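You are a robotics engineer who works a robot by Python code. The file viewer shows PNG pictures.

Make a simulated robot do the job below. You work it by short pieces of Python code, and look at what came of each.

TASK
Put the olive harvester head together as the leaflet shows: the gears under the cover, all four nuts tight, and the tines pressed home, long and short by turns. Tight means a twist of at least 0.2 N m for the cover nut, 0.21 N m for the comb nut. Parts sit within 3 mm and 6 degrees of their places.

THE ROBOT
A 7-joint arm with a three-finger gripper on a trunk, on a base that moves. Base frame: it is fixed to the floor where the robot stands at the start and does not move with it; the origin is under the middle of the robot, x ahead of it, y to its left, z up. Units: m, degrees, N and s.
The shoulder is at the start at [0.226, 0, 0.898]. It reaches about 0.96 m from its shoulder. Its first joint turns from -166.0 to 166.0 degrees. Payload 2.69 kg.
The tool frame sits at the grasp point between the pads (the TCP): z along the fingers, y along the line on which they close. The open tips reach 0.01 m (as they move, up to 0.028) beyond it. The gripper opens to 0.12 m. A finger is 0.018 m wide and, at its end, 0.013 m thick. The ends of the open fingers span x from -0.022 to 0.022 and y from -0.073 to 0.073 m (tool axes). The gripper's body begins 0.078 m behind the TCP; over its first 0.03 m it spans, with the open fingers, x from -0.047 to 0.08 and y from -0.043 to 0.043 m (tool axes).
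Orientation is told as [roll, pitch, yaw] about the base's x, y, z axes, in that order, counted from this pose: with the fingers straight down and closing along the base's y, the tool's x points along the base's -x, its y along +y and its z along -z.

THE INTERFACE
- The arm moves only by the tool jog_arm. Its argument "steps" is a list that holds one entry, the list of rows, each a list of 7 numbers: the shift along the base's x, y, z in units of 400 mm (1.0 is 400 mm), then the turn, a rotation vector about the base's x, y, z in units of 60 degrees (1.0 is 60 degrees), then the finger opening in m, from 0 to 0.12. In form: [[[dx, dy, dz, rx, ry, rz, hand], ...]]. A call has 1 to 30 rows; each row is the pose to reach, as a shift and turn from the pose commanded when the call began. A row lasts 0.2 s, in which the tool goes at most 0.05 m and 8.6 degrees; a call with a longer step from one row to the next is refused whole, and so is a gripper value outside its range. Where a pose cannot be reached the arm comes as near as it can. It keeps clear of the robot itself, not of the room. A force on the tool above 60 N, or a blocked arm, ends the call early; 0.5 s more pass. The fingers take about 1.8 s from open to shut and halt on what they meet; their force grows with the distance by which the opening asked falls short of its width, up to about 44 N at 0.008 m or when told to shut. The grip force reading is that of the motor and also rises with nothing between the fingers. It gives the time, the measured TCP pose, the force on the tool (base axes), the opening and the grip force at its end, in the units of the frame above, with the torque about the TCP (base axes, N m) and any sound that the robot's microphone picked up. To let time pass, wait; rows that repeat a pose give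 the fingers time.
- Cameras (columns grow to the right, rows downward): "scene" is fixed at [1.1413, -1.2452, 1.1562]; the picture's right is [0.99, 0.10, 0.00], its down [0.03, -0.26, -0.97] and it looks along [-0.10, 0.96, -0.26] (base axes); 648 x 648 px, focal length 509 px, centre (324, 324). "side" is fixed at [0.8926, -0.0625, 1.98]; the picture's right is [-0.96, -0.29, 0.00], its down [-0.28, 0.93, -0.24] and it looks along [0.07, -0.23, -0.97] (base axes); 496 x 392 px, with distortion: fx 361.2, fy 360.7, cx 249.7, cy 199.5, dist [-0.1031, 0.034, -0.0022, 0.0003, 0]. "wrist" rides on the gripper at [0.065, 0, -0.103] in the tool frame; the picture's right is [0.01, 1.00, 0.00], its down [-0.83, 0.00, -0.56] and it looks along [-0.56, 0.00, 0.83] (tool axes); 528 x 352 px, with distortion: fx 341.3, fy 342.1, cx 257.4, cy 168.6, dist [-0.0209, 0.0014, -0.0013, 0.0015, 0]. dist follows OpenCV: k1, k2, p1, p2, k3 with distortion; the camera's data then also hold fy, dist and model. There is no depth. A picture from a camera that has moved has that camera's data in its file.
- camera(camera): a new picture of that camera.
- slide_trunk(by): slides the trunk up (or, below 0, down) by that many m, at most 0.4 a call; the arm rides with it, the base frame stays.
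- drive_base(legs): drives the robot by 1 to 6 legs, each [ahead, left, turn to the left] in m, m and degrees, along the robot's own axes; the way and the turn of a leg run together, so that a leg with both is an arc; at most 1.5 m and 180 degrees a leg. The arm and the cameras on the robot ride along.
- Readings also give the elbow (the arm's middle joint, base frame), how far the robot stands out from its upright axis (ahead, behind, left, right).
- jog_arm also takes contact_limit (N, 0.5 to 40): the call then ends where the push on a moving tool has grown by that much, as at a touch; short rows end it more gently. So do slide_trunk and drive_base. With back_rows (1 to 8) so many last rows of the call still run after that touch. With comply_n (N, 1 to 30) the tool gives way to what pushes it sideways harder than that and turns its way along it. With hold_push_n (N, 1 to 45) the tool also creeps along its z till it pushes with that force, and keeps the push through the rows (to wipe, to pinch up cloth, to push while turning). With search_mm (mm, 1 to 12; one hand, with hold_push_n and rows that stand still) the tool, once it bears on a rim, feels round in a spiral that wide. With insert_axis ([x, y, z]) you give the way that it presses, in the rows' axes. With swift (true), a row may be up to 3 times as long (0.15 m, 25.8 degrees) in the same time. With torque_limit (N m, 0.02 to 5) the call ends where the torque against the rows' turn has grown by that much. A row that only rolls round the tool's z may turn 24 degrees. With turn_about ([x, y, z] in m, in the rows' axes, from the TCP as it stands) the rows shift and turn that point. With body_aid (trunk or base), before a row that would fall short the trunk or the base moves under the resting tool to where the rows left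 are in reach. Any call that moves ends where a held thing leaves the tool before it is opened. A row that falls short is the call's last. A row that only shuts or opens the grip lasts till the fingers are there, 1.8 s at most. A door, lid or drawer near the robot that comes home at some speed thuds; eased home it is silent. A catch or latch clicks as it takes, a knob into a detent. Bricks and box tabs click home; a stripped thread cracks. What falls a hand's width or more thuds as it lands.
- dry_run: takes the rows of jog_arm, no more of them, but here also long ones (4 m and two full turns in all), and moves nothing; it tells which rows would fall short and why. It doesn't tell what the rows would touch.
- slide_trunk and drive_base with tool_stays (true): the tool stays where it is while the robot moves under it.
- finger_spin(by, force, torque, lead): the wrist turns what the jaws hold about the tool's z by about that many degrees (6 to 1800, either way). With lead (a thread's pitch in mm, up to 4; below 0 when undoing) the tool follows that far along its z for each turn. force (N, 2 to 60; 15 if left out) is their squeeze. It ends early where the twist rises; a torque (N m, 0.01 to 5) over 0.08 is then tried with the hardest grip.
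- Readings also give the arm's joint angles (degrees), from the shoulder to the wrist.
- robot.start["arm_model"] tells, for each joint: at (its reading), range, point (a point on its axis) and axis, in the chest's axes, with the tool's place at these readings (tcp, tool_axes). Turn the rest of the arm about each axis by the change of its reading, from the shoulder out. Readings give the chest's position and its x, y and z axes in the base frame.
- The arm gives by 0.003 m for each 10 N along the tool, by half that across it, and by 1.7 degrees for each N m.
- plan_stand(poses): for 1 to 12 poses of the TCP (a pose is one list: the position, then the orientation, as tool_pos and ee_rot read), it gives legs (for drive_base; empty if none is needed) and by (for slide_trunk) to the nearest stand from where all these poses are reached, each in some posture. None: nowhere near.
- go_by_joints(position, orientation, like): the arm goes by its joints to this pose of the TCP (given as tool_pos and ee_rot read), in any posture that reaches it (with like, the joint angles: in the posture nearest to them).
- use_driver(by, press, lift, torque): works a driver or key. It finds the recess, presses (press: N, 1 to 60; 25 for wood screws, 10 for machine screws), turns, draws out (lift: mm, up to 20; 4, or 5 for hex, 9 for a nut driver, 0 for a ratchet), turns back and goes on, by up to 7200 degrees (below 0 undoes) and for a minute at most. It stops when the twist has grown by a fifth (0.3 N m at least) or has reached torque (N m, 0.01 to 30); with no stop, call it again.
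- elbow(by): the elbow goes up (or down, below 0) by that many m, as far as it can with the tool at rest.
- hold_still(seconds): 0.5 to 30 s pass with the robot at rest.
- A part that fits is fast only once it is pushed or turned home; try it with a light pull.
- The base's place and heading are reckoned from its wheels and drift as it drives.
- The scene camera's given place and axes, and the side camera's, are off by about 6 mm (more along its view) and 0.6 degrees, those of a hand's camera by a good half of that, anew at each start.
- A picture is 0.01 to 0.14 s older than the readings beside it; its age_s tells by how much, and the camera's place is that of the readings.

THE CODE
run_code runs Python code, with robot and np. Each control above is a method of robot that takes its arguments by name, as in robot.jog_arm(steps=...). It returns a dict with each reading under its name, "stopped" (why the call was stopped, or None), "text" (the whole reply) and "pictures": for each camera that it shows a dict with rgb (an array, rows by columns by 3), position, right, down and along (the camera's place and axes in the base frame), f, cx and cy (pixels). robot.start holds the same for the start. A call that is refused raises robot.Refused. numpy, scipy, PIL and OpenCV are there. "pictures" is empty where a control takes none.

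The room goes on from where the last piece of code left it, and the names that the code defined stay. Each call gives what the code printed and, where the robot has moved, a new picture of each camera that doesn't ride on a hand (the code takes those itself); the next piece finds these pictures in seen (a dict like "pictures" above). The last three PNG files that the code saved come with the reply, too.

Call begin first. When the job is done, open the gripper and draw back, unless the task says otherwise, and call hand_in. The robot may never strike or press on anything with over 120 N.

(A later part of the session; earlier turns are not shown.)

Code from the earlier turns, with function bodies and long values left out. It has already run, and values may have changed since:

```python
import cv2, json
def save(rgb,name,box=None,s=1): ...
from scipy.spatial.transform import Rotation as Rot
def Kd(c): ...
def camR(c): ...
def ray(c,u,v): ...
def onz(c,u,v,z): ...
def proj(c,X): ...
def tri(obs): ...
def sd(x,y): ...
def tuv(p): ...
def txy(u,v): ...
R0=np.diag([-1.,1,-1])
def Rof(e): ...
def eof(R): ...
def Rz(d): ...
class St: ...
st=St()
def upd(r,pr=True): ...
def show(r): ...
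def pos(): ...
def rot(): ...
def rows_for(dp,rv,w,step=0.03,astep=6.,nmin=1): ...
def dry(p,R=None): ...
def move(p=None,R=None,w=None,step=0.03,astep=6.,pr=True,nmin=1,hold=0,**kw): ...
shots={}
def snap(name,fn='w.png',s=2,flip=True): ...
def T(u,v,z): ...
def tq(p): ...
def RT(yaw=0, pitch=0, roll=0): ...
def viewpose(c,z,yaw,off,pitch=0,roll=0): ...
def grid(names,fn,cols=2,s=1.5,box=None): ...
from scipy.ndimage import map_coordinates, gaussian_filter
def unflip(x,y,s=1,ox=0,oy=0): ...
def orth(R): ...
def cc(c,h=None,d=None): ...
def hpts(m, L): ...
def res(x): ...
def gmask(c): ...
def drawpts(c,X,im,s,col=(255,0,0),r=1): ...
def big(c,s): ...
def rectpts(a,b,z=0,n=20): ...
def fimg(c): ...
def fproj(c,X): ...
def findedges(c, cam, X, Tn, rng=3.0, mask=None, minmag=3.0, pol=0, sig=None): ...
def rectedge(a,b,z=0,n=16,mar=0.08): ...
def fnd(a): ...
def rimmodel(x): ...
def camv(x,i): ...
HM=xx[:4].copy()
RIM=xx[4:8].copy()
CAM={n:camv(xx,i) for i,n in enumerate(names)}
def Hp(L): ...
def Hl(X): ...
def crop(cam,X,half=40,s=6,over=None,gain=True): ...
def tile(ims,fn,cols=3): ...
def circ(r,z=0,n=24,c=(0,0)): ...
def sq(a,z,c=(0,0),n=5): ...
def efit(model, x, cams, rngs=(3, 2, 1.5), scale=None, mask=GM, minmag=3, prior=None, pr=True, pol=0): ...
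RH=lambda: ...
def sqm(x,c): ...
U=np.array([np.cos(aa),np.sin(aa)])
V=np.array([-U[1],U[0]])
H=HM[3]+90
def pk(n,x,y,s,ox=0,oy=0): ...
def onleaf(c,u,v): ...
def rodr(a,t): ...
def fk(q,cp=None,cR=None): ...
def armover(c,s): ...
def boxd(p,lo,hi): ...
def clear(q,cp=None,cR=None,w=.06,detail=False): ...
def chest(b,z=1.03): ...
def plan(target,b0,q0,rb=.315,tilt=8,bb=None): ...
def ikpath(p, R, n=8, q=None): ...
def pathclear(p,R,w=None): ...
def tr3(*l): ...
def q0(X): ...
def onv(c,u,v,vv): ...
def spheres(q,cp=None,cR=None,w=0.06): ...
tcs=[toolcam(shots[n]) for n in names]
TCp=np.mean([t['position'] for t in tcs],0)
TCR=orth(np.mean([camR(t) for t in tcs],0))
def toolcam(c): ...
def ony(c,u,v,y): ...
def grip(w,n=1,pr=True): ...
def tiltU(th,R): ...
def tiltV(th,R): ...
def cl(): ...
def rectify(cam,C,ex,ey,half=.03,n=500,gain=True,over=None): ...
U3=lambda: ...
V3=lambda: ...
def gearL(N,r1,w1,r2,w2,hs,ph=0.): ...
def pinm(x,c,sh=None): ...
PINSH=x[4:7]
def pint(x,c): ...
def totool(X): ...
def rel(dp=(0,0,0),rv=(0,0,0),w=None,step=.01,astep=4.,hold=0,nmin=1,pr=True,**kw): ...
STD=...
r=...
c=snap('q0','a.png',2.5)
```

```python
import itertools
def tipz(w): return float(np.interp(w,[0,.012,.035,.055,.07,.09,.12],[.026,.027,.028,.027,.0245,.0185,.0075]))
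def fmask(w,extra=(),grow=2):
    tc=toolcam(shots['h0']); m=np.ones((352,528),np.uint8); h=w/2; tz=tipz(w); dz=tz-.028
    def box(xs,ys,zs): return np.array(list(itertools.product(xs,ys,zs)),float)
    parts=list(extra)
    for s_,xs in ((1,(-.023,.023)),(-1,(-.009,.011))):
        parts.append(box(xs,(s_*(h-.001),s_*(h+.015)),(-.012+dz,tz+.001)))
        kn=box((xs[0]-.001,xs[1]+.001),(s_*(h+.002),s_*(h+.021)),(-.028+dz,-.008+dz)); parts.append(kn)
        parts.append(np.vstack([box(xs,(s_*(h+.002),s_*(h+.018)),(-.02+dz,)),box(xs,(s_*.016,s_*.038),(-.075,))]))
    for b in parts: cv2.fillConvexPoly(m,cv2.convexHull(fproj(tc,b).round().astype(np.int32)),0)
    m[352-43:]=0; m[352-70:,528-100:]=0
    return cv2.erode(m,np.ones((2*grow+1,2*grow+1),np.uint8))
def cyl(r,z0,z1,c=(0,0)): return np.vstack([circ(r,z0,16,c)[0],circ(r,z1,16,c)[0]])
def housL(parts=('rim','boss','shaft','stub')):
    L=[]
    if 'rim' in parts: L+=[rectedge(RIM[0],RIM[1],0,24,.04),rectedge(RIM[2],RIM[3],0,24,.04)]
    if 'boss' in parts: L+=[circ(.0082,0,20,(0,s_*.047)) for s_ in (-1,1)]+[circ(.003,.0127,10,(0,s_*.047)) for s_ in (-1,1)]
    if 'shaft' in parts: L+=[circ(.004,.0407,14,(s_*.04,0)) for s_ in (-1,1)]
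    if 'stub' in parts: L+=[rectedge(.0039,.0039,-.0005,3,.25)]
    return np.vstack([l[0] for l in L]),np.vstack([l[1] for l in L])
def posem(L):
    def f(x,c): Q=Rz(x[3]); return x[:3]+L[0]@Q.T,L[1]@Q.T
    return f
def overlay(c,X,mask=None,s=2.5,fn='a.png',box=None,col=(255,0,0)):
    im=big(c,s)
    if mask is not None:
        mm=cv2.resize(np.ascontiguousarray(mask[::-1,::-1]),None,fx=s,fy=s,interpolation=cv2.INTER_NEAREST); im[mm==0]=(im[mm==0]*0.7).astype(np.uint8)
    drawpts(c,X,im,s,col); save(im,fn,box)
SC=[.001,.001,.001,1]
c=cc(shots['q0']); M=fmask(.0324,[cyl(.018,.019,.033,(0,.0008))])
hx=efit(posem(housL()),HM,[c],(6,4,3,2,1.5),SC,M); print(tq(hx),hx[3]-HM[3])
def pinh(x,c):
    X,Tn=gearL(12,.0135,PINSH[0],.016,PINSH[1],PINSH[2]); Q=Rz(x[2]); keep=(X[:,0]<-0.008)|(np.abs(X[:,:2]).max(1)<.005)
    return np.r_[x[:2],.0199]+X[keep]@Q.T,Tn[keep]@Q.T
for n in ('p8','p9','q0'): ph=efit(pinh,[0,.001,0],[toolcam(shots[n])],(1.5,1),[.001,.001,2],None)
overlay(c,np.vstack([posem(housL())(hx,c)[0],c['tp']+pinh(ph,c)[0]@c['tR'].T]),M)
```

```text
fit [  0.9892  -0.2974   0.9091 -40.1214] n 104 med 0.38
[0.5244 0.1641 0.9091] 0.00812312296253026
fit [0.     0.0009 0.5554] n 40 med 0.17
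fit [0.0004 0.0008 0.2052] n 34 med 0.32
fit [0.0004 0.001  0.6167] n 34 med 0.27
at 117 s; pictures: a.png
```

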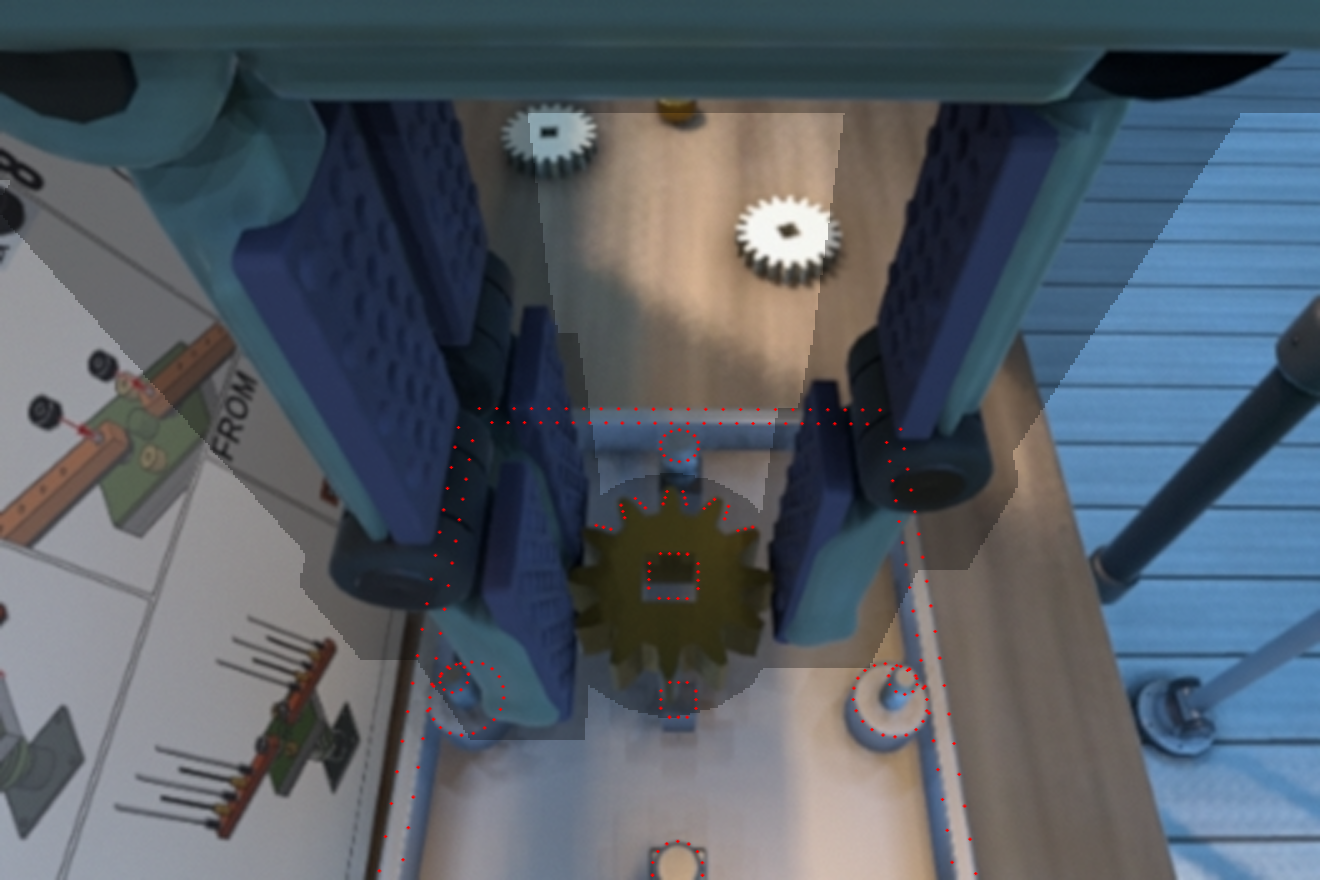

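```python
print(np.std([t['position'] for t in tcs],0))
def wcam(c):
    o=dict(c); o['position']=c['tp']+c['tR']@TCp; o['right'],o['down'],o['along']=(c['tR']@TCR).T; return o
def level(yaw): return Rz(yaw)@R0
def wrap(a,m=360): return (a+m/2)%m-m/2
def servo(held,yawtool,target,dz=None,pr=True,**kw):
    # bring the tool-frame point 'held' to world 'target' (x,y[,z]) with the tool level at yaw 'yawtool'
    R=level(yawtool); p=np.array(target,float)-R@np.array(held); dp=p-pos()
    if dz is not None: dp[2]=dz
    rv=Rot.from_matrix(R@rot().T).as_rotvec(degrees=True)
    if pr: print('  shift mm (u,v,z)',(np.r_[dp[:2]@U,dp[:2]@V,dp[2]]*1000).round(2),'turn',rv.round(2))
    return rel(dp,rv,pr=pr,**kw)
c=wcam(shots['q0']); hx=efit(posem(housL()),hx,[c],(3,2,1.5),SC,M)
held=np.array([.0003,.0009,.032]); 
# a part turned by +a about tool z is turned by -a about world z
r=servo(held,hx[3]+0.4,hx[:3]+[0,0,.0045],step=.008,hold=2)
c=wcam(snap('q1',None)); hx=efit(posem(housL()),hx,[c],(4,3,2,1.5),SC,M); print(tq(hx))
print('err mm',((hx[:3]-(c['tp']+c['tR']@held))*1000).round(2))
overlay(c,np.vstack([posem(housL())(hx,c)[0],c['tp']+pinh(ph,c)[0]@c['tR'].T]),M)
```

```text
[0.0009 0.0009 0.0009]
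fit [  0.9887  -0.2981   0.9101 -40.1876] n 104 med 0.37
  shift mm (u,v,z) [ -0.73  -1.6  -43.33] turn [-0.13 -0.15  0.21]
t 118.9 pos [0.9875, -0.2978, 0.9445] rot [0.0, 0.1, -40.0] F [0.1, 0.7, -0.1] M [-0.02, -0.01, -0.02] w 0.0324 g 25.2 | stop: None
   >> ['mean force: [-0.08, 0.11, -1.05]']
fit [  0.988   -0.2979   0.909  -39.9114] n 87 med 0.4
[0.5238 0.1631 0.909 ]
err mm [ 0.2  -0.97 -3.52]
at 119 s; pictures: scene, side, a.png
```

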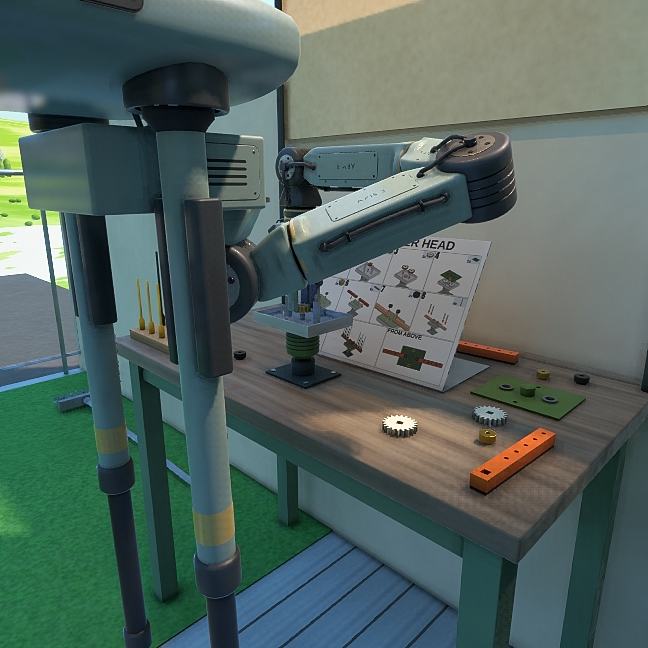

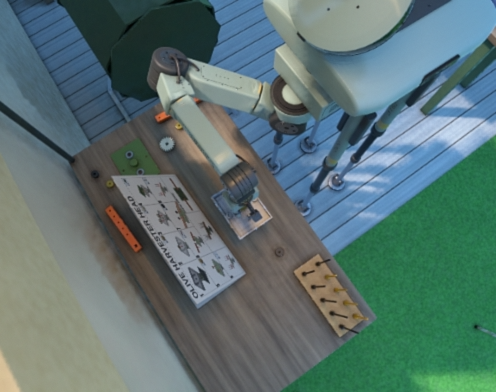

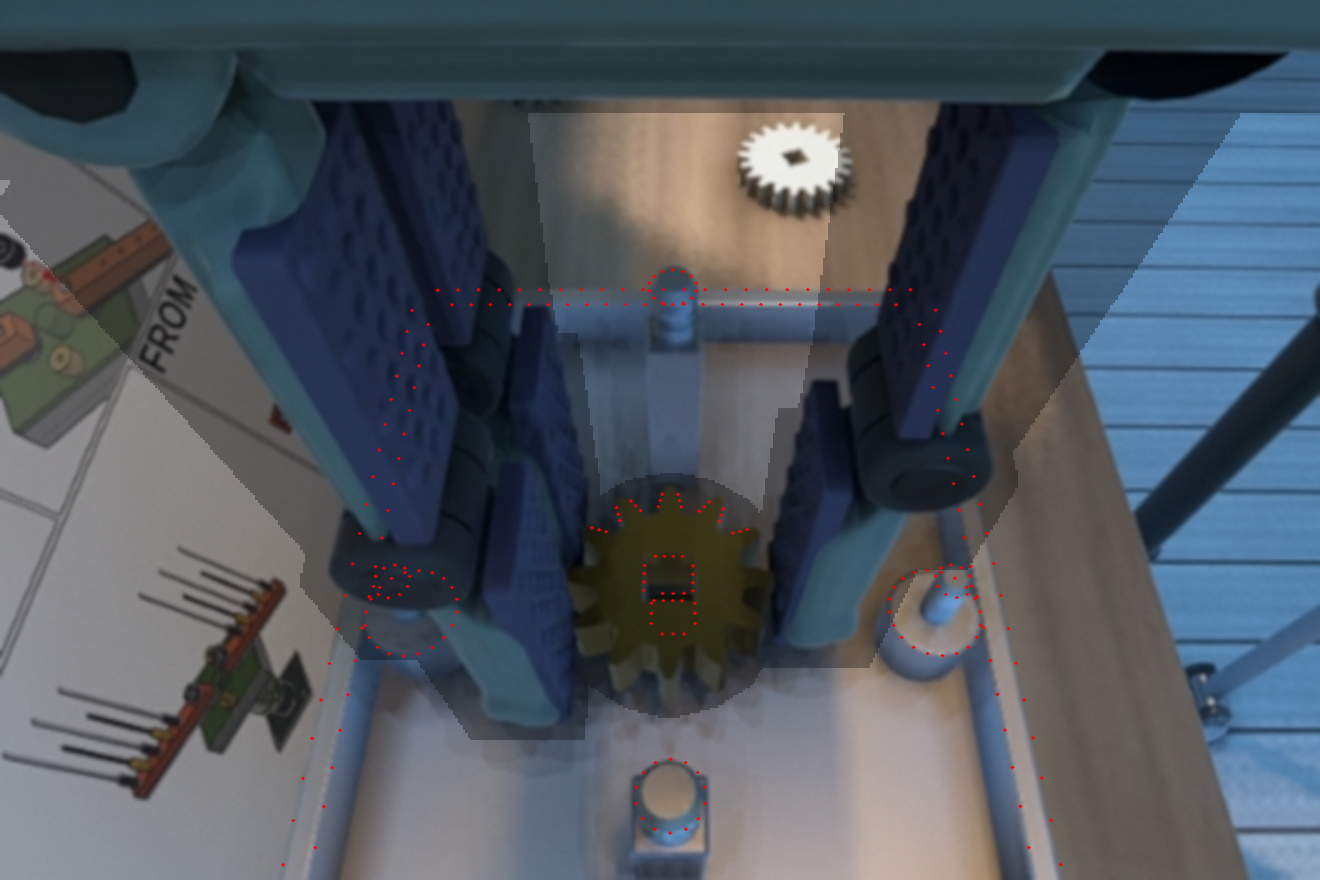

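```python
def look(name,L,x,M,rngs=(3,2,1.5),pr=True):
    c=wcam(snap(name,None)); return c,efit(posem(L),x,[c],rngs,SC,M,pr=pr)
for i in range(3):
    r=servo(held,hx[3]+0.4,hx[:3],dz=0,hold=2)
    c,hx=look('q2',housL(),hx,M); e=(hx[:3]-(c['tp']+c['tR']@held))*1000; print('err mm',e.round(2))
    if np.linalg.norm(e[:2])<.35: break
z0=pos()[2]
r=rel([0,0,-.019],step=.002,contact_limit=4); print('went',z0-pos()[2])
snap('q3','a.png',2.5)
```

```text
shift mm (u,v,z) [ 0.73 -0.61  0.  ] turn [-0.06 -0.08  0.49]
t 119.6 pos [0.9875, -0.2979, 0.9443] rot [0.0, -0.5, -39.5] F [0.5, -0.2, -0.8] M [0.02, -0.03, 0.0] w 0.0324 g 25.8 | stop: None
   >> ['mean force: [-0.04, 0.01, -0.6]']
fit [  0.9882  -0.2978   0.9088 -40.2336] n 98 med 0.42
err mm [ 0.18 -0.58 -3.47]
  shift mm (u,v,z) [ 0.79 -0.33  0.  ] turn [ 0.32  0.38 -0.33]
t 120.4 pos [0.9876, -0.2992, 0.9448] rot [0.1, 0.3, -40.0] F [0.1, 0.5, -0.5] M [0.01, 0.02, 0.01] w 0.0324 g 25.8 | stop: None
   >> ['mean force: [0.25, 0.19, -0.94]']
fit [  0.9881  -0.297    0.9084 -40.2361] n 98 med 0.43
err mm [ 0.2   1.2  -4.36]
  shift mm (u,v,z) [-0.78  1.1   0.  ] turn [-0.27 -0.17  0.16]
t 121.1 pos [0.9888, -0.2989, 0.9441] rot [-0.1, 0.2, -39.8] F [0.0, -0.7, 0.0] M [0.04, 0.01, 0.0] w 0.0324 g 25.4 | stop: None
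   >> ['mean force: [-0.32, 0.23, -0.2]']
fit [  0.9886  -0.2981   0.9082 -40.5789] n 93 med 0.43
err mm [-0.45 -0.12 -3.91]
t 123.9 pos [0.9871, -0.2984, 0.9279] rot [-0.1, 0.2, -39.8] F [-0.7, -0.4, 0.5] M [0.03, 0.0, -0.01] w 0.0324 g 25.6 | stop: stopped in row 10: the force on the tool changed by as much as was asked; the commanded pose now lies on the row's line, as far along as the tool got
   >> ["stopped in row 10: the force on the tool changed by as much as was asked; the commanded pose now lies on the row's line, as far along as the tool got"]
went 0.016200000000000103
at 124 s; pictures: scene, side, a.png
```

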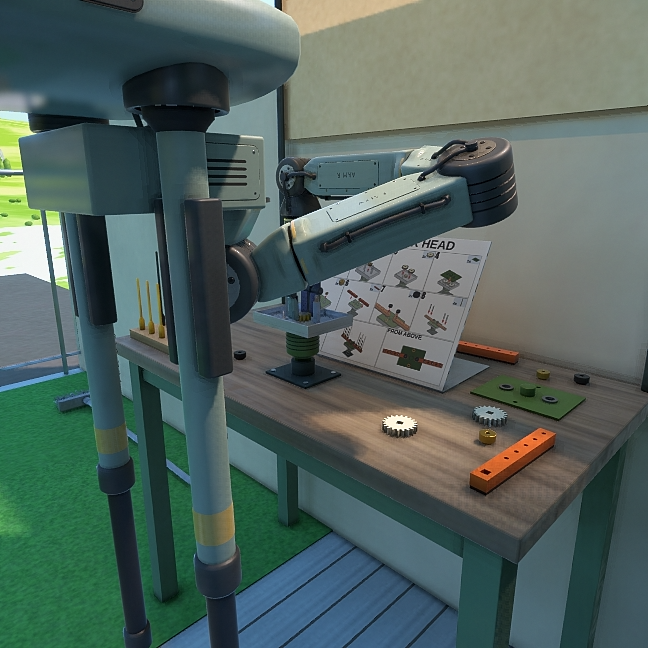

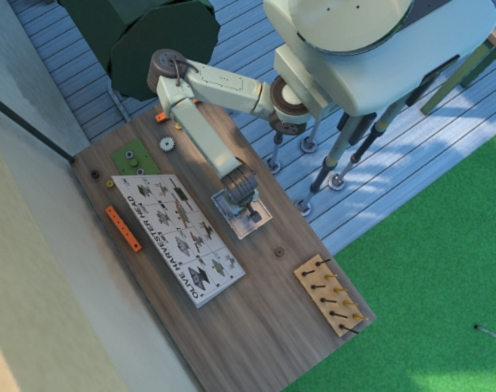

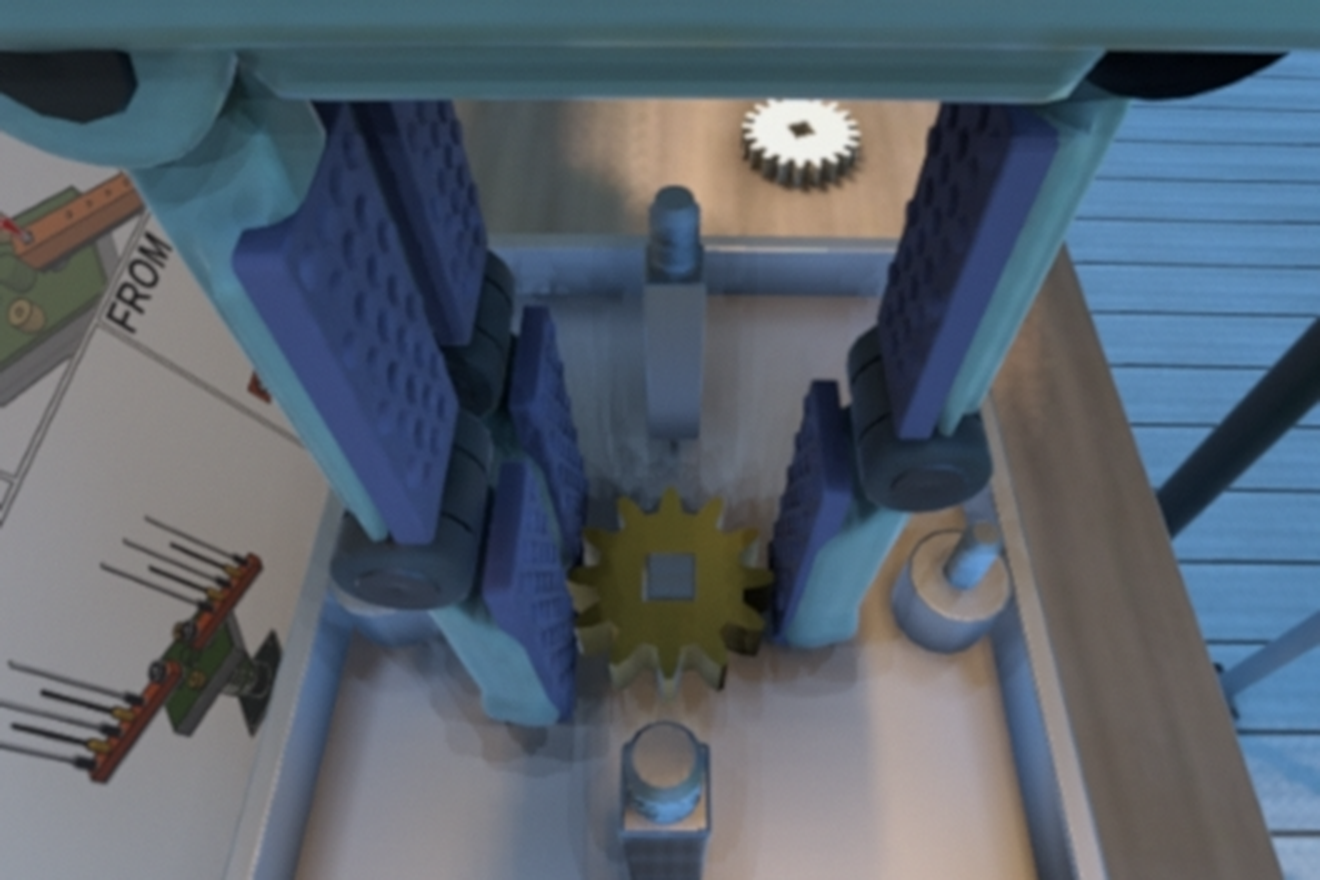

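```python
r=rel([0,0,-.004],step=.001,contact_limit=10); 
r=rel(w=.039,hold=1)
r=rel([0,0,.075],step=.015)
r=rel(w=.09,pr=False)
c,hx=look('q4',housL(('rim','boss','shaft')),hx,fmask(.09)); print(tq(hx))
def pinw(x,c):
    X,Tn=gearL(12,.0135,PINSH[0],.016,PINSH[1],PINSH[2]); Q=Rz(x[3]); return x[:3]+X@Q.T,Tn@Q.T
x=efit(pinw,hx+[0,0,-.001,0],[c],(3,2,1),SC,None); print('pinion rel',(x-hx))
save(c['rgb'][::-1,::-1],'a.png',None,2.5)
```

```text
t 125.0 pos [0.9871, -0.2985, 0.9279] rot [0.0, 0.2, -39.8] F [3.0, 0.2, 7.9] M [0.03, -0.01, 0.02] w 0.0324 g 25.8 | stop: None
t 126.2 pos [0.9871, -0.2985, 0.928] rot [-0.2, 0.1, -39.7] F [-0.3, 0.4, -0.2] M [0.0, 0.04, 0.0] w 0.0388 g 0.0 | stop: None
   >> ['mean force: [0.32, -0.05, 0.33]']
t 127.7 pos [0.9897, -0.2976, 0.9973] rot [-0.2, 0.1, -39.7] F [0.0, 0.4, -0.5] M [-0.03, 0.0, -0.01] w 0.0388 g 0.0 | stop: None
   >> ['mean force: [0.1, 0.24, 0.04]']
fit [  0.9889  -0.298    0.9084 -40.1944] n 191 med 0.32
[0.5246 0.1635 0.9084]
fit [  0.9891  -0.2979   0.9067 -39.9709] n 88 med 0.11
pinion rel [ 0.0002  0.0002 -0.0017  0.2235]
at 129 s; pictures: scene, side, a.png
```

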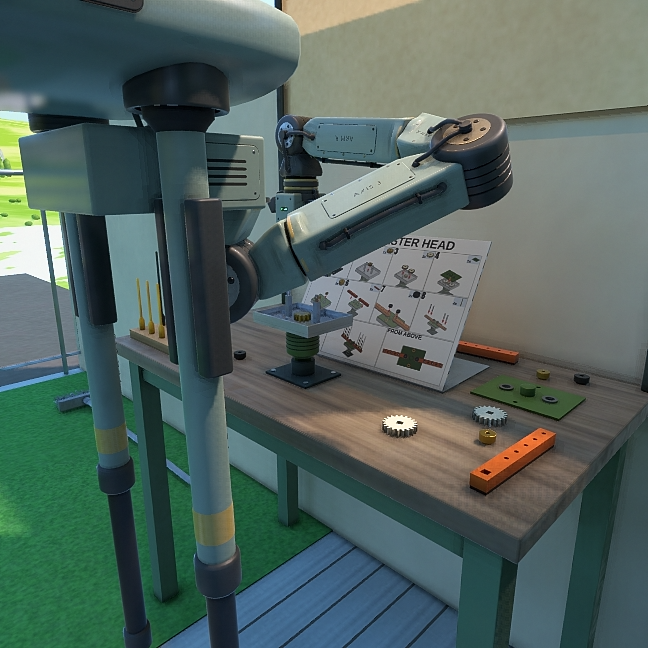

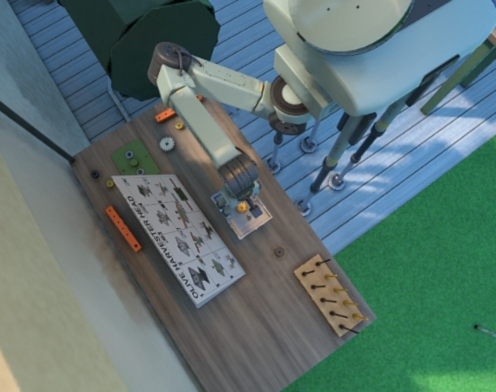

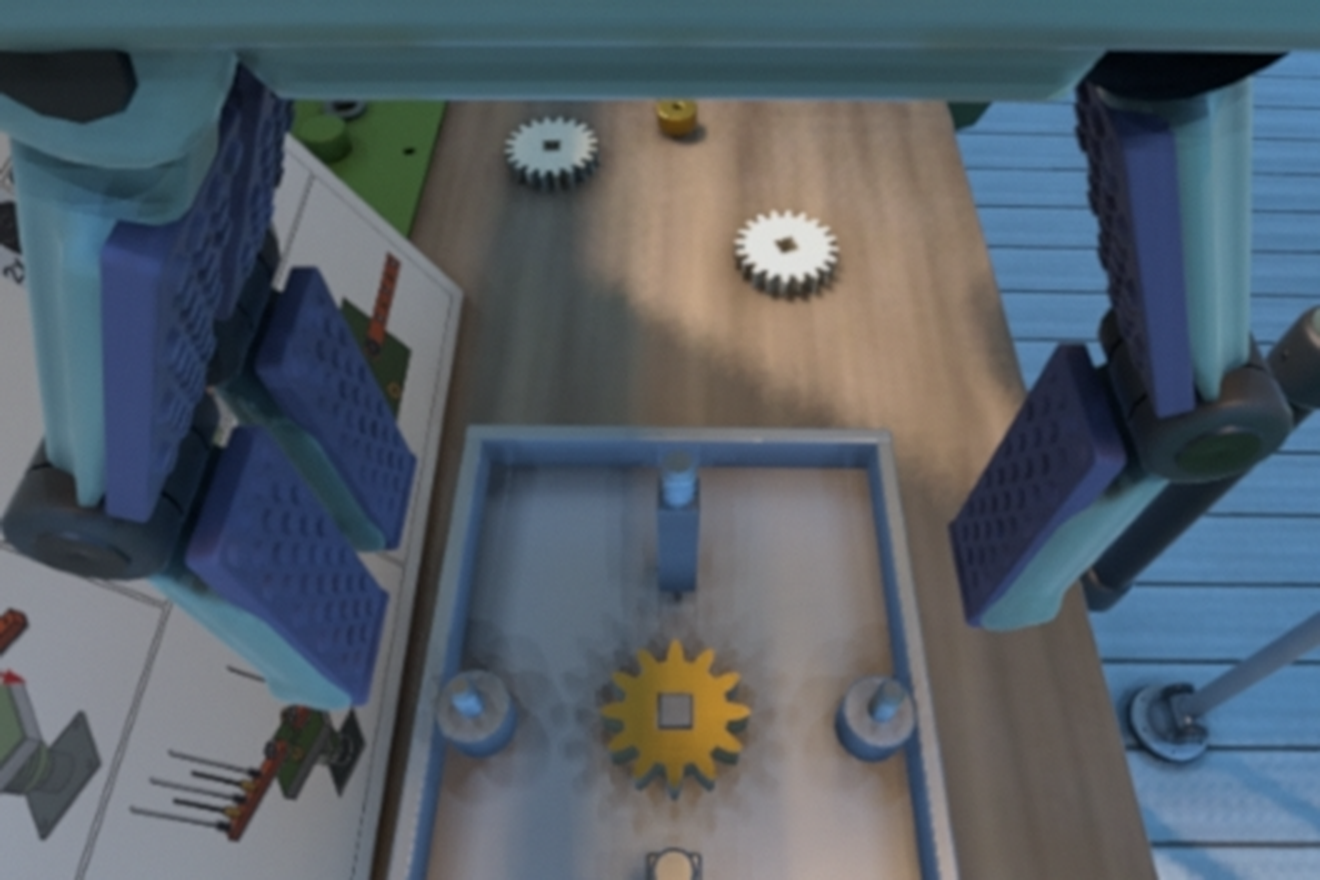

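```python
HX=hx.copy()
r=move(T(.76,.108,1.0),RT(-90),step=.04,pr=False)
r=move(T(.78,.108,.88),RT(-90),step=.03,hold=2); cl()
c=wcam(snap('g1','a.png',2.5)); CAM['g1']=c
X=onz(c,*fproj(c,T(.807,.108,.794))[0],.794)
tile([rectify(c,T(.807,.108,.794),U3(),V3(),.04,700)],'b.png',1)
```

```text
t 131.7 pos [1.146, -0.5003, 0.9184] rot [-0.1, 0.2, -40.2] F [0.6, -0.5, -0.2] M [-0.01, 0.02, -0.04] w 0.0903 g 0.0 | stop: None
  q [105.9, 101.3, -64.1, 146.4, -62.0, 94.2, -46.0] elb [ 1.002  -0.1682  1.1105] tcp [0.7751 0.1101 0.9184] {}
at 132 s; pictures: scene, side, a.png, b.png
```

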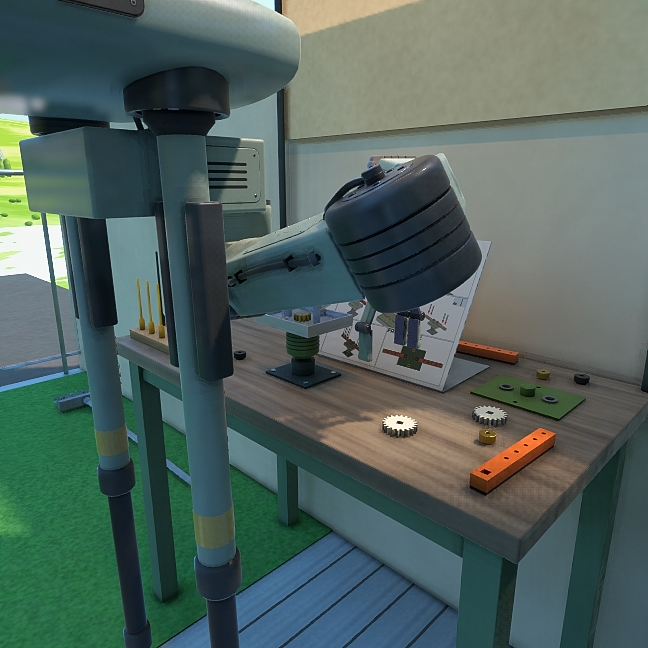

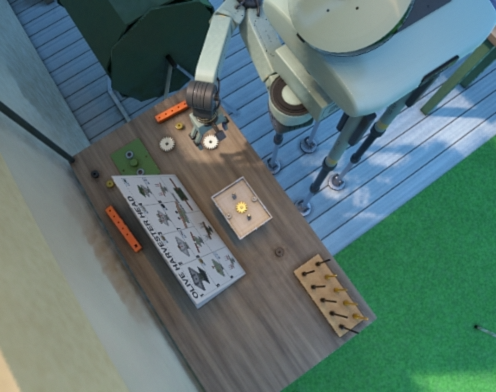

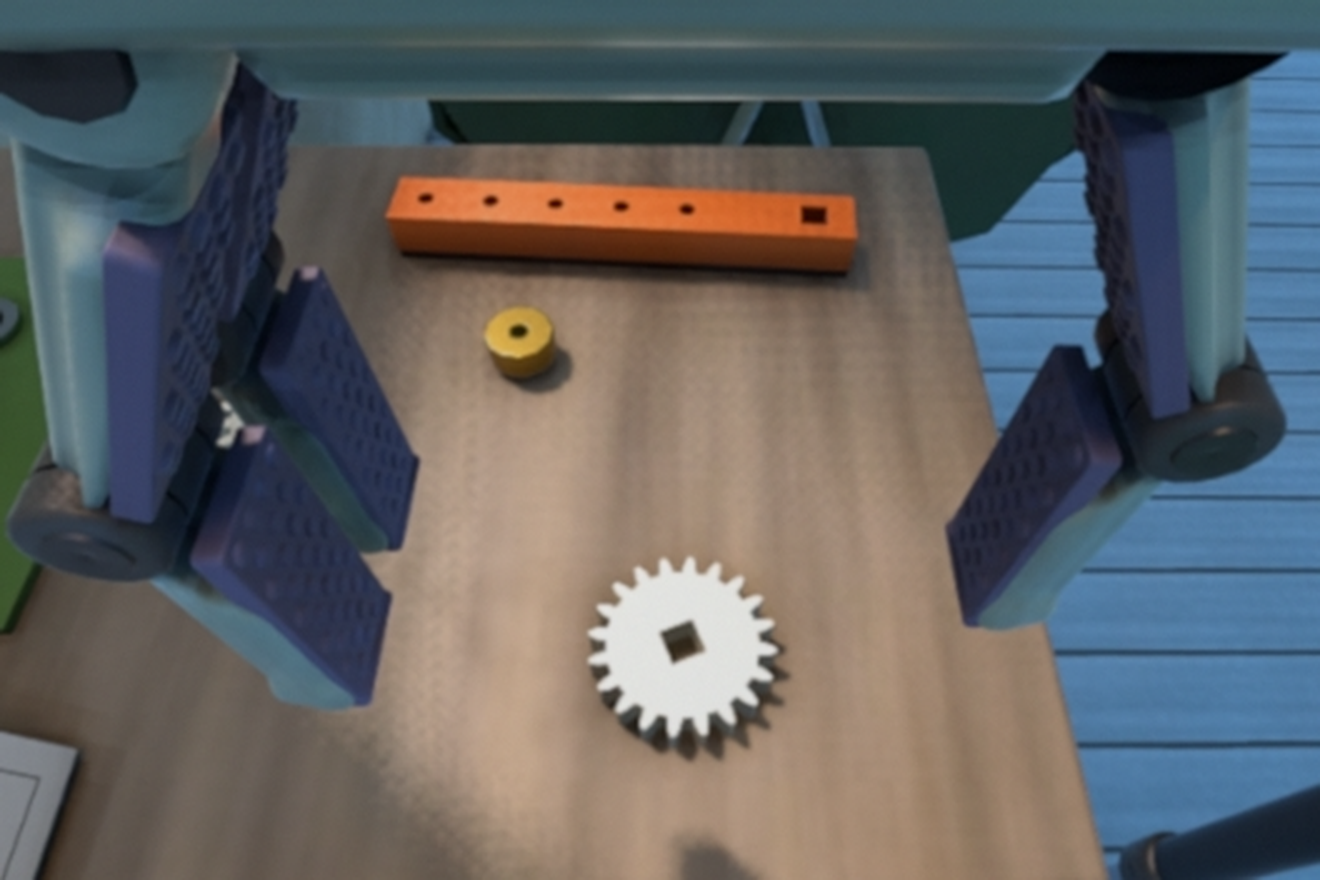

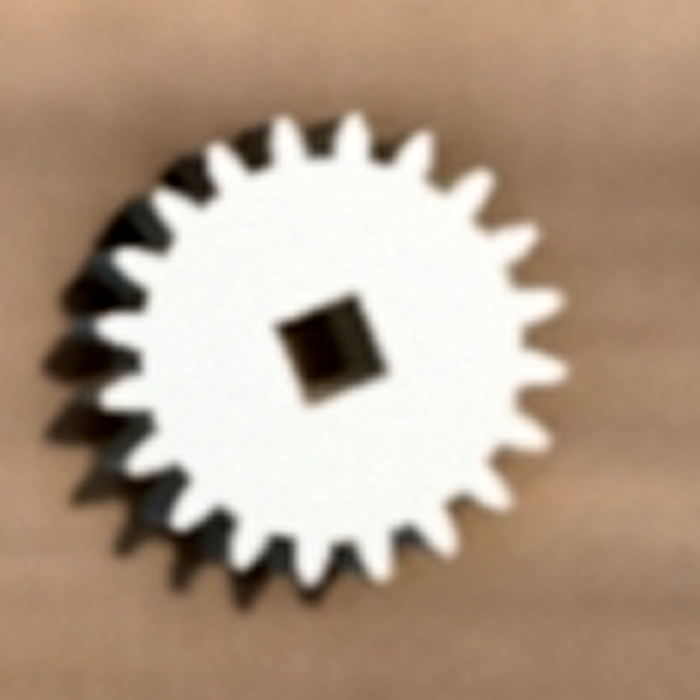

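```python
print(st.r['text'])
_mv=move
def extra(r):
    ex=[l for l in r['text'].split('\n') if l.split(':')[0] not in STD and not l.startswith('mean force')]
    if ex: print('   >>',ex)
def move(*a,**k):
    r=_mv(*a,**k); extra(r); return r
r=rel(np.r_[V*0.04,0.08],step=.02); cl()
r=upd(robot.drive_base(legs=[[-0.13,0,0]])); extra(r); print(tuv(r['robot x, y, heading']),tq(pos()),r['trunk travel left (down, up)'])
```

```text
t: 131.7
tool_pos: [1.146, -0.5003, 0.9184]
ee_rot: [-0.1, 0.2, -40.2]
contact_force: [0.6, -0.5, -0.2]
moment: [-0.01, 0.02, -0.04]
width: 0.0903
grasp_force: 0.0
joint angles: [105.9, 101.3, -64.1, 146.4, -62.0, 94.2, -46.0]
elbow: [1.1401, -0.8594, 1.1105]
out of reach, approached as far as the arm can: row 4 (row 4: joint 4 at its end (1 is at the shoulder); short by 0.013 m and 0.0 degrees)
joints allow a turn about the tool's z of: [40.0, -130.0]
trunk travel left (down, up): [-0.605, 0.008]
robot x, y, heading: [0.7743, -0.7566, 49.5]
stands out: [0.505, 0.306, 0.306, 0.422]
chest position: [0.8548, -0.661, 1.0243]
chest axes: [[0.6489, 0.7609, 0.0], [-0.7609, 0.6489, 0.0001], [0.0001, -0.0001, 1.0]]
t 133.2 pos [1.1698, -0.4707, 0.9978] rot [0.0, 0.1, -40.2] F [-0.3, 0.5, 0.8] M [0.01, 0.03, 0.0] w 0.0903 g 0.2 | stop: None
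  q [99.3, 107.8, -57.1, 134.5, -54.0, 98.8, -46.9] elb [ 0.9969 -0.1277  1.1561] tcp [0.7742 0.1481 0.9978] {}
t 134.7 pos [1.0889, -0.5664, 0.9983] rot [0.1, 0.1, -40.2] F [1.0, 0.2, -0.1] M [0.03, 0.01, -0.01] w 0.0903 g 0.1 | stop: None
[ 0.6585 -0.4526] [0.774  0.0228 0.9983] [-0.606, 0.007]
at 135 s; pictures: scene, side
```

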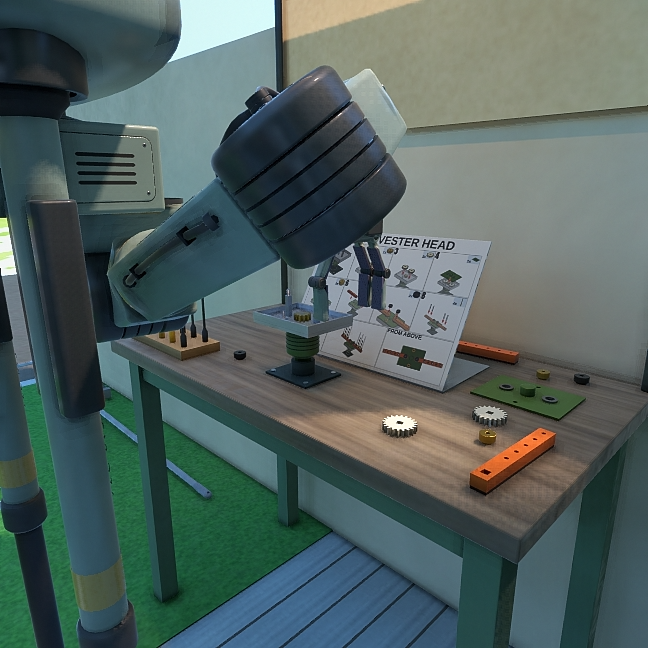

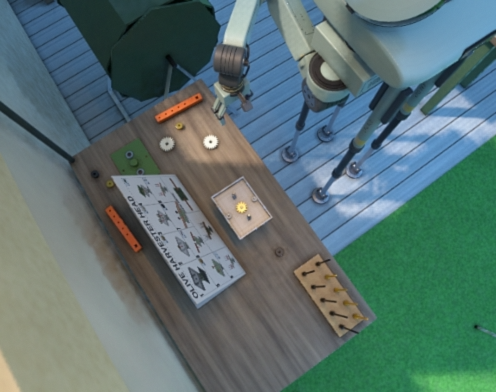

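```python
def gearm(x,c):
    X,Tn=gearL(20,.0235,x[4],.026,x[5],x[6],9); Q=Rz(x[3]); return x[:3]+X@Q.T,Tn@Q.T
A0=H-90
x=efit(gearm,np.r_[T(.805,.108,.7943),A0+22,.002,.0013,.005],[CAM['g1']],(3,2,1),[.001,.001,.001,2,.0003,.0003,.0003],None,prior=[.01,.01,.0001,10,.002,.002,.002])
GSH=x[4:]; GL=gearL(20,.0235,GSH[0],.026,GSH[1],GSH[2],9); gx=x[:4]; print(tq(gx),gx[3]-A0)
r=move(T(.79,.108,.96),RT(-85),step=.03,w=.072,pr=False)
r=move(np.r_[gx[:2],.86],level(gx[3]-9),step=.02,hold=2); cl()
c,gx=look('g2',GL,gx,None,(5,4,3,2,1)); print(tq(gx),gx[3]-A0)
overlay(c,posem(GL)(gx,c)[0])
```

```text
fit [  1.1674  -0.521    0.7943 -18.7024   0.002    0.0013   0.0049] n 136 med 0.07
[0.8048 0.1081 0.7943] 21.427065805533694
t 137.7 pos [1.169, -0.5226, 0.8597] rot [0.2, -0.1, -27.6] F [0.0, 0.6, 0.1] M [0.02, 0.01, -0.01] w 0.0722 g 0.0 | stop: None
  q [89.1, 98.4, -82.6, 129.2, -79.0, 90.3, -62.3] elb [ 1.0102 -0.1891  1.0844] tcp [0.8071 0.1079 0.8597] {}
fit [  1.1706  -0.5217   0.7835 -18.6562] n 75 med 0.37
[0.8077 0.1096 0.7835] 21.473261379282828
at 138 s; pictures: scene, side, a.png
```

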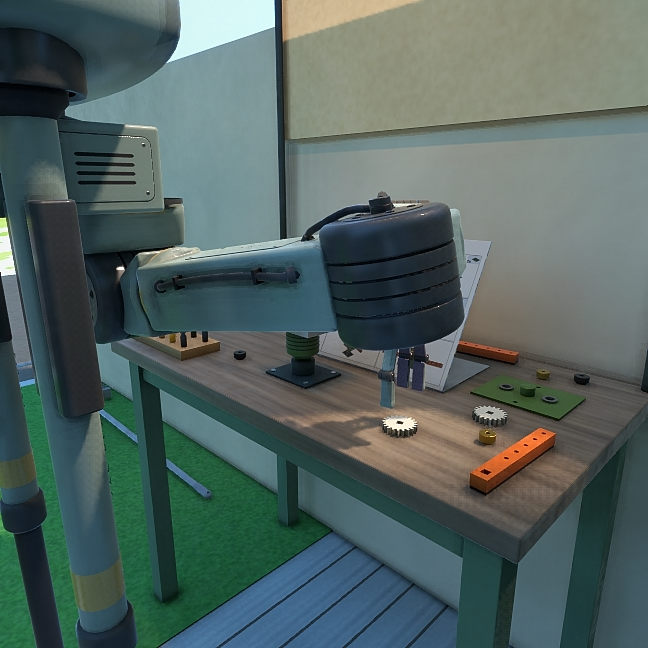

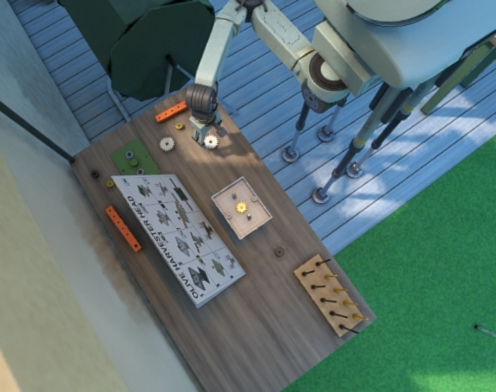

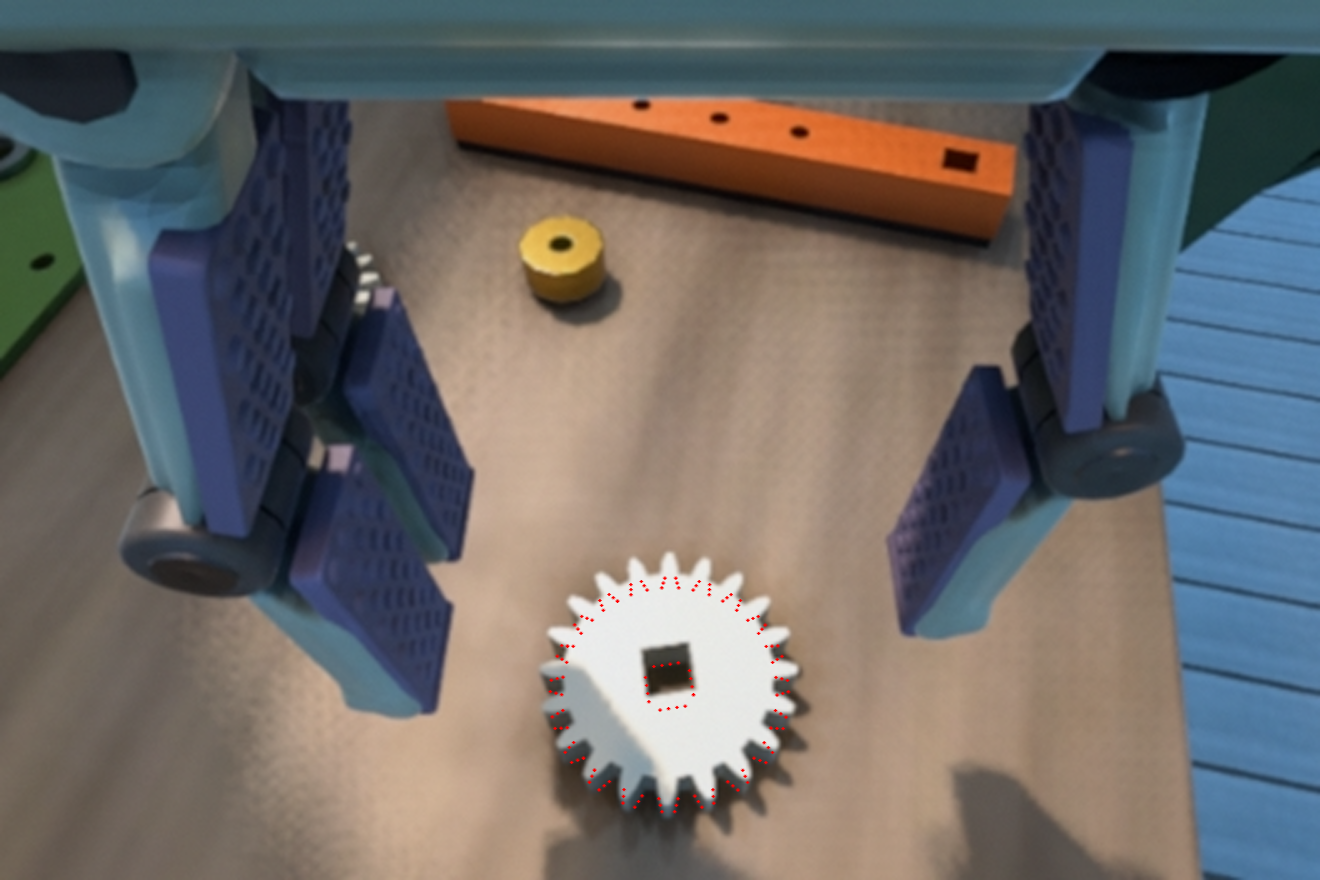

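```python
def grads(c,sig=1.0):
    F=np.stack([gaussian_filter(c['rgb'][...,k].astype(np.float32),sig) for k in range(3)],-1)
    return np.gradient(F,axis=1),np.gradient(F,axis=0)
def gsearch(model,x,c,rad=.006,st_=.0005,angs=(0,),mask=None,cap=12,ai=3):
    gx_,gy_=grads(c); g=np.arange(-rad,rad+1e-9,st_); DX,DY=[a.ravel() for a in np.meshgrid(g,g)]; best=(-1,None)
    for a in angs:
        y=np.array(x,float)
        if a: y[ai]+=a
        X,Tn=model(y,c); p=fproj(c,X); t=fproj(c,X+Tn*1e-4)-p; t/=np.linalg.norm(t,axis=1)[:,None]
        jx=(fproj(c,X+[1e-3,0,0])-p)*1e3; jy=(fproj(c,X+[0,1e-3,0])-p)*1e3
        Q=p[None]+DX[:,None,None]*jx[None]+DY[:,None,None]*jy[None]; Hh,Ww=gx_.shape[:2]
        iu=np.clip(Q[...,0].round().astype(int),0,Ww-1); iv=np.clip(Q[...,1].round().astype(int),0,Hh-1)
        ok=(Q[...,0]>1)&(Q[...,0]<Ww-2)&(Q[...,1]>1)&(Q[...,1]<Hh-2)
        if mask is not None: ok&=mask[iv,iu]>0
        d=gx_[iv,iu]*(-t[None,:,1,None])+gy_[iv,iu]*t[None,:,0,None]; e=gx_[iv,iu]*(t[None,:,0,None])+gy_[iv,iu]*t[None,:,1,None]
        m=np.linalg.norm(d,axis=2)/1.73; m2=np.linalg.norm(e,axis=2)/1.73; s_=np.tanh(np.maximum(m-m2,0)/cap)
        sc=(s_*ok).sum(1)/np.maximum(ok.sum(1),0.6*ok.sum(1).max()+1e-9); k=sc.argmax()
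        if sc[k]>best[0]: z=y.copy(); z[0]+=DX[k]; z[1]+=DY[k]; best=(sc[k],z)
    return best[1]
def look(name,L,x,M,rad=.004,angs=(0,),zprior=.002,rngs=(2.5,2,1.5,1),pr=True,new=True,model=None):
    c=wcam(snap(name,None) if new else shots[name]); model=model or posem(L)
    x=gsearch(model,x,c,rad,.0005,angs,M)
    return c,efit(model,x,[c],rngs,SC,M,pr=pr,prior=[.02,.02,zprior,20])
gx[2]=.7943
c,gx=look('g2',GL,gx,None,.008,(-2,0,2),new=False); print(tq(gx),gx[3]-A0)
overlay(c,posem(GL)(gx,c)[0],box=(400,450,950,880))
```

```text
fit [  1.1709  -0.5217   0.7936 -18.6978] n 136 med 0.11
[0.8079 0.1098 0.7936] 21.431719734326446
at 138 s; pictures: a.png
```

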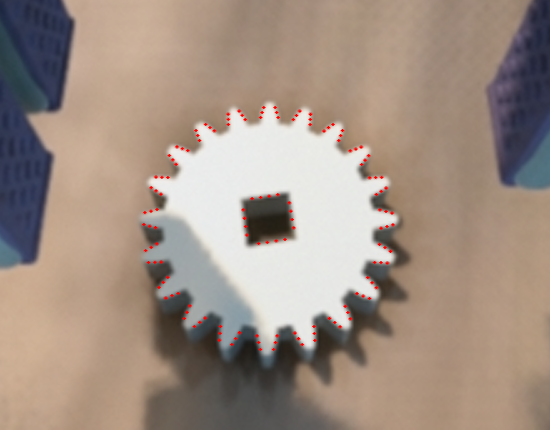

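```python
def toolpose(c,x): return np.r_[c['tR'].T@(x[:3]-c['tp']),wrap(eof(c['tR'])[2]-x[3])]
heldg=np.array([0,.0006,.018])
r=servo(heldg,gx[3]-9,gx[:3]+[0,0,.006],w=.066,step=.008,hold=2)
c,gx=look('g3',GL,gx,fmask(.066,grow=0)); print(toolpose(c,gx))
r=servo(heldg,gx[3]-9,gx[:3],step=.002,contact_limit=4)
c,gx=look('g4',GL,gx,fmask(.066,grow=0)); print(toolpose(c,gx))
r=rel(w=.058,pr=False); r=rel(w=.046,hold=2)
c,gx=look('g5',GL,gx,fmask(.053,grow=0)); print(toolpose(c,gx)); gh=toolpose(c,gx)
r=rel([0,0,.04],step=.01)
def inhand(name,L,h,M,new=True,zprior=.001,rngs=(2,1.5,1)):
    c=toolcam(snap(name,None) if new else shots[name])
    def m(x,c):
        Q=Rz(x[3])@R0; return x[:3]+L[0]@Q.T,L[1]@Q.T
    return efit(m,h,[c],rngs,SC,M,prior=[.02,.02,zprior,20]),m
gh2,m=inhand('g6',GL,gh,fmask(.053,grow=0))
overlay(toolcam(shots['g6']),m(gh2,0)[0])
```

```text
shift mm (u,v,z) [  0.97   1.31 -42.09] turn [-0.13  0.18 -0.1 ]
t 139.4 pos [1.171, -0.5208, 0.817] rot [-0.1, 0.3, -27.5] F [1.0, -0.3, 0.2] M [0.0, 0.01, 0.0] w 0.0664 g 0.1 | stop: None
   >> ['mean force: [-0.2, 0.05, -0.07]']
fit [  1.1703  -0.5211   0.7926 -18.5706] n 136 med 0.17
[ 0.0004 -0.0005  0.0244 -8.9294]
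  shift mm (u,v,z) [-0.23 -1.22 -6.38] turn [-0.05 -0.31 -0.07]
t 140.7 pos [1.1685, -0.5214, 0.8111] rot [0.2, -0.2, -27.7] F [0.5, -0.6, -0.2] M [0.04, 0.0, -0.01] w 0.0664 g 0.1 | stop: None
fit [  1.1688  -0.5213   0.7931 -18.8155] n 136 med 0.15
[-0.0002  0.0002  0.018  -8.8845]
   >> ['mean force: [0.28, -0.03, 0.12]']
t 142.7 pos [1.1686, -0.5214, 0.8111] rot [0.2, -0.2, -27.7] F [0.0, 0.5, -0.4] M [-0.01, 0.01, -0.01] w 0.053 g 33.3 | stop: None
   >> ['mean force: [0.1, 0.04, 0.24]']
fit [  1.1685  -0.5209   0.7935 -18.7866] n 111 med 0.17
[ 0.0004  0.0004  0.0176 -8.9134]
t 144.1 pos [1.1689, -0.521, 0.8531] rot [0.2, -0.1, -27.7] F [-0.9, -0.2, -0.8] M [0.04, -0.02, 0.01] w 0.053 g 33.2 | stop: None
fit [ 0.0001  0.0004  0.0181 -8.9155] n 110 med 0.16
at 144 s; pictures: scene, side, a.png
```

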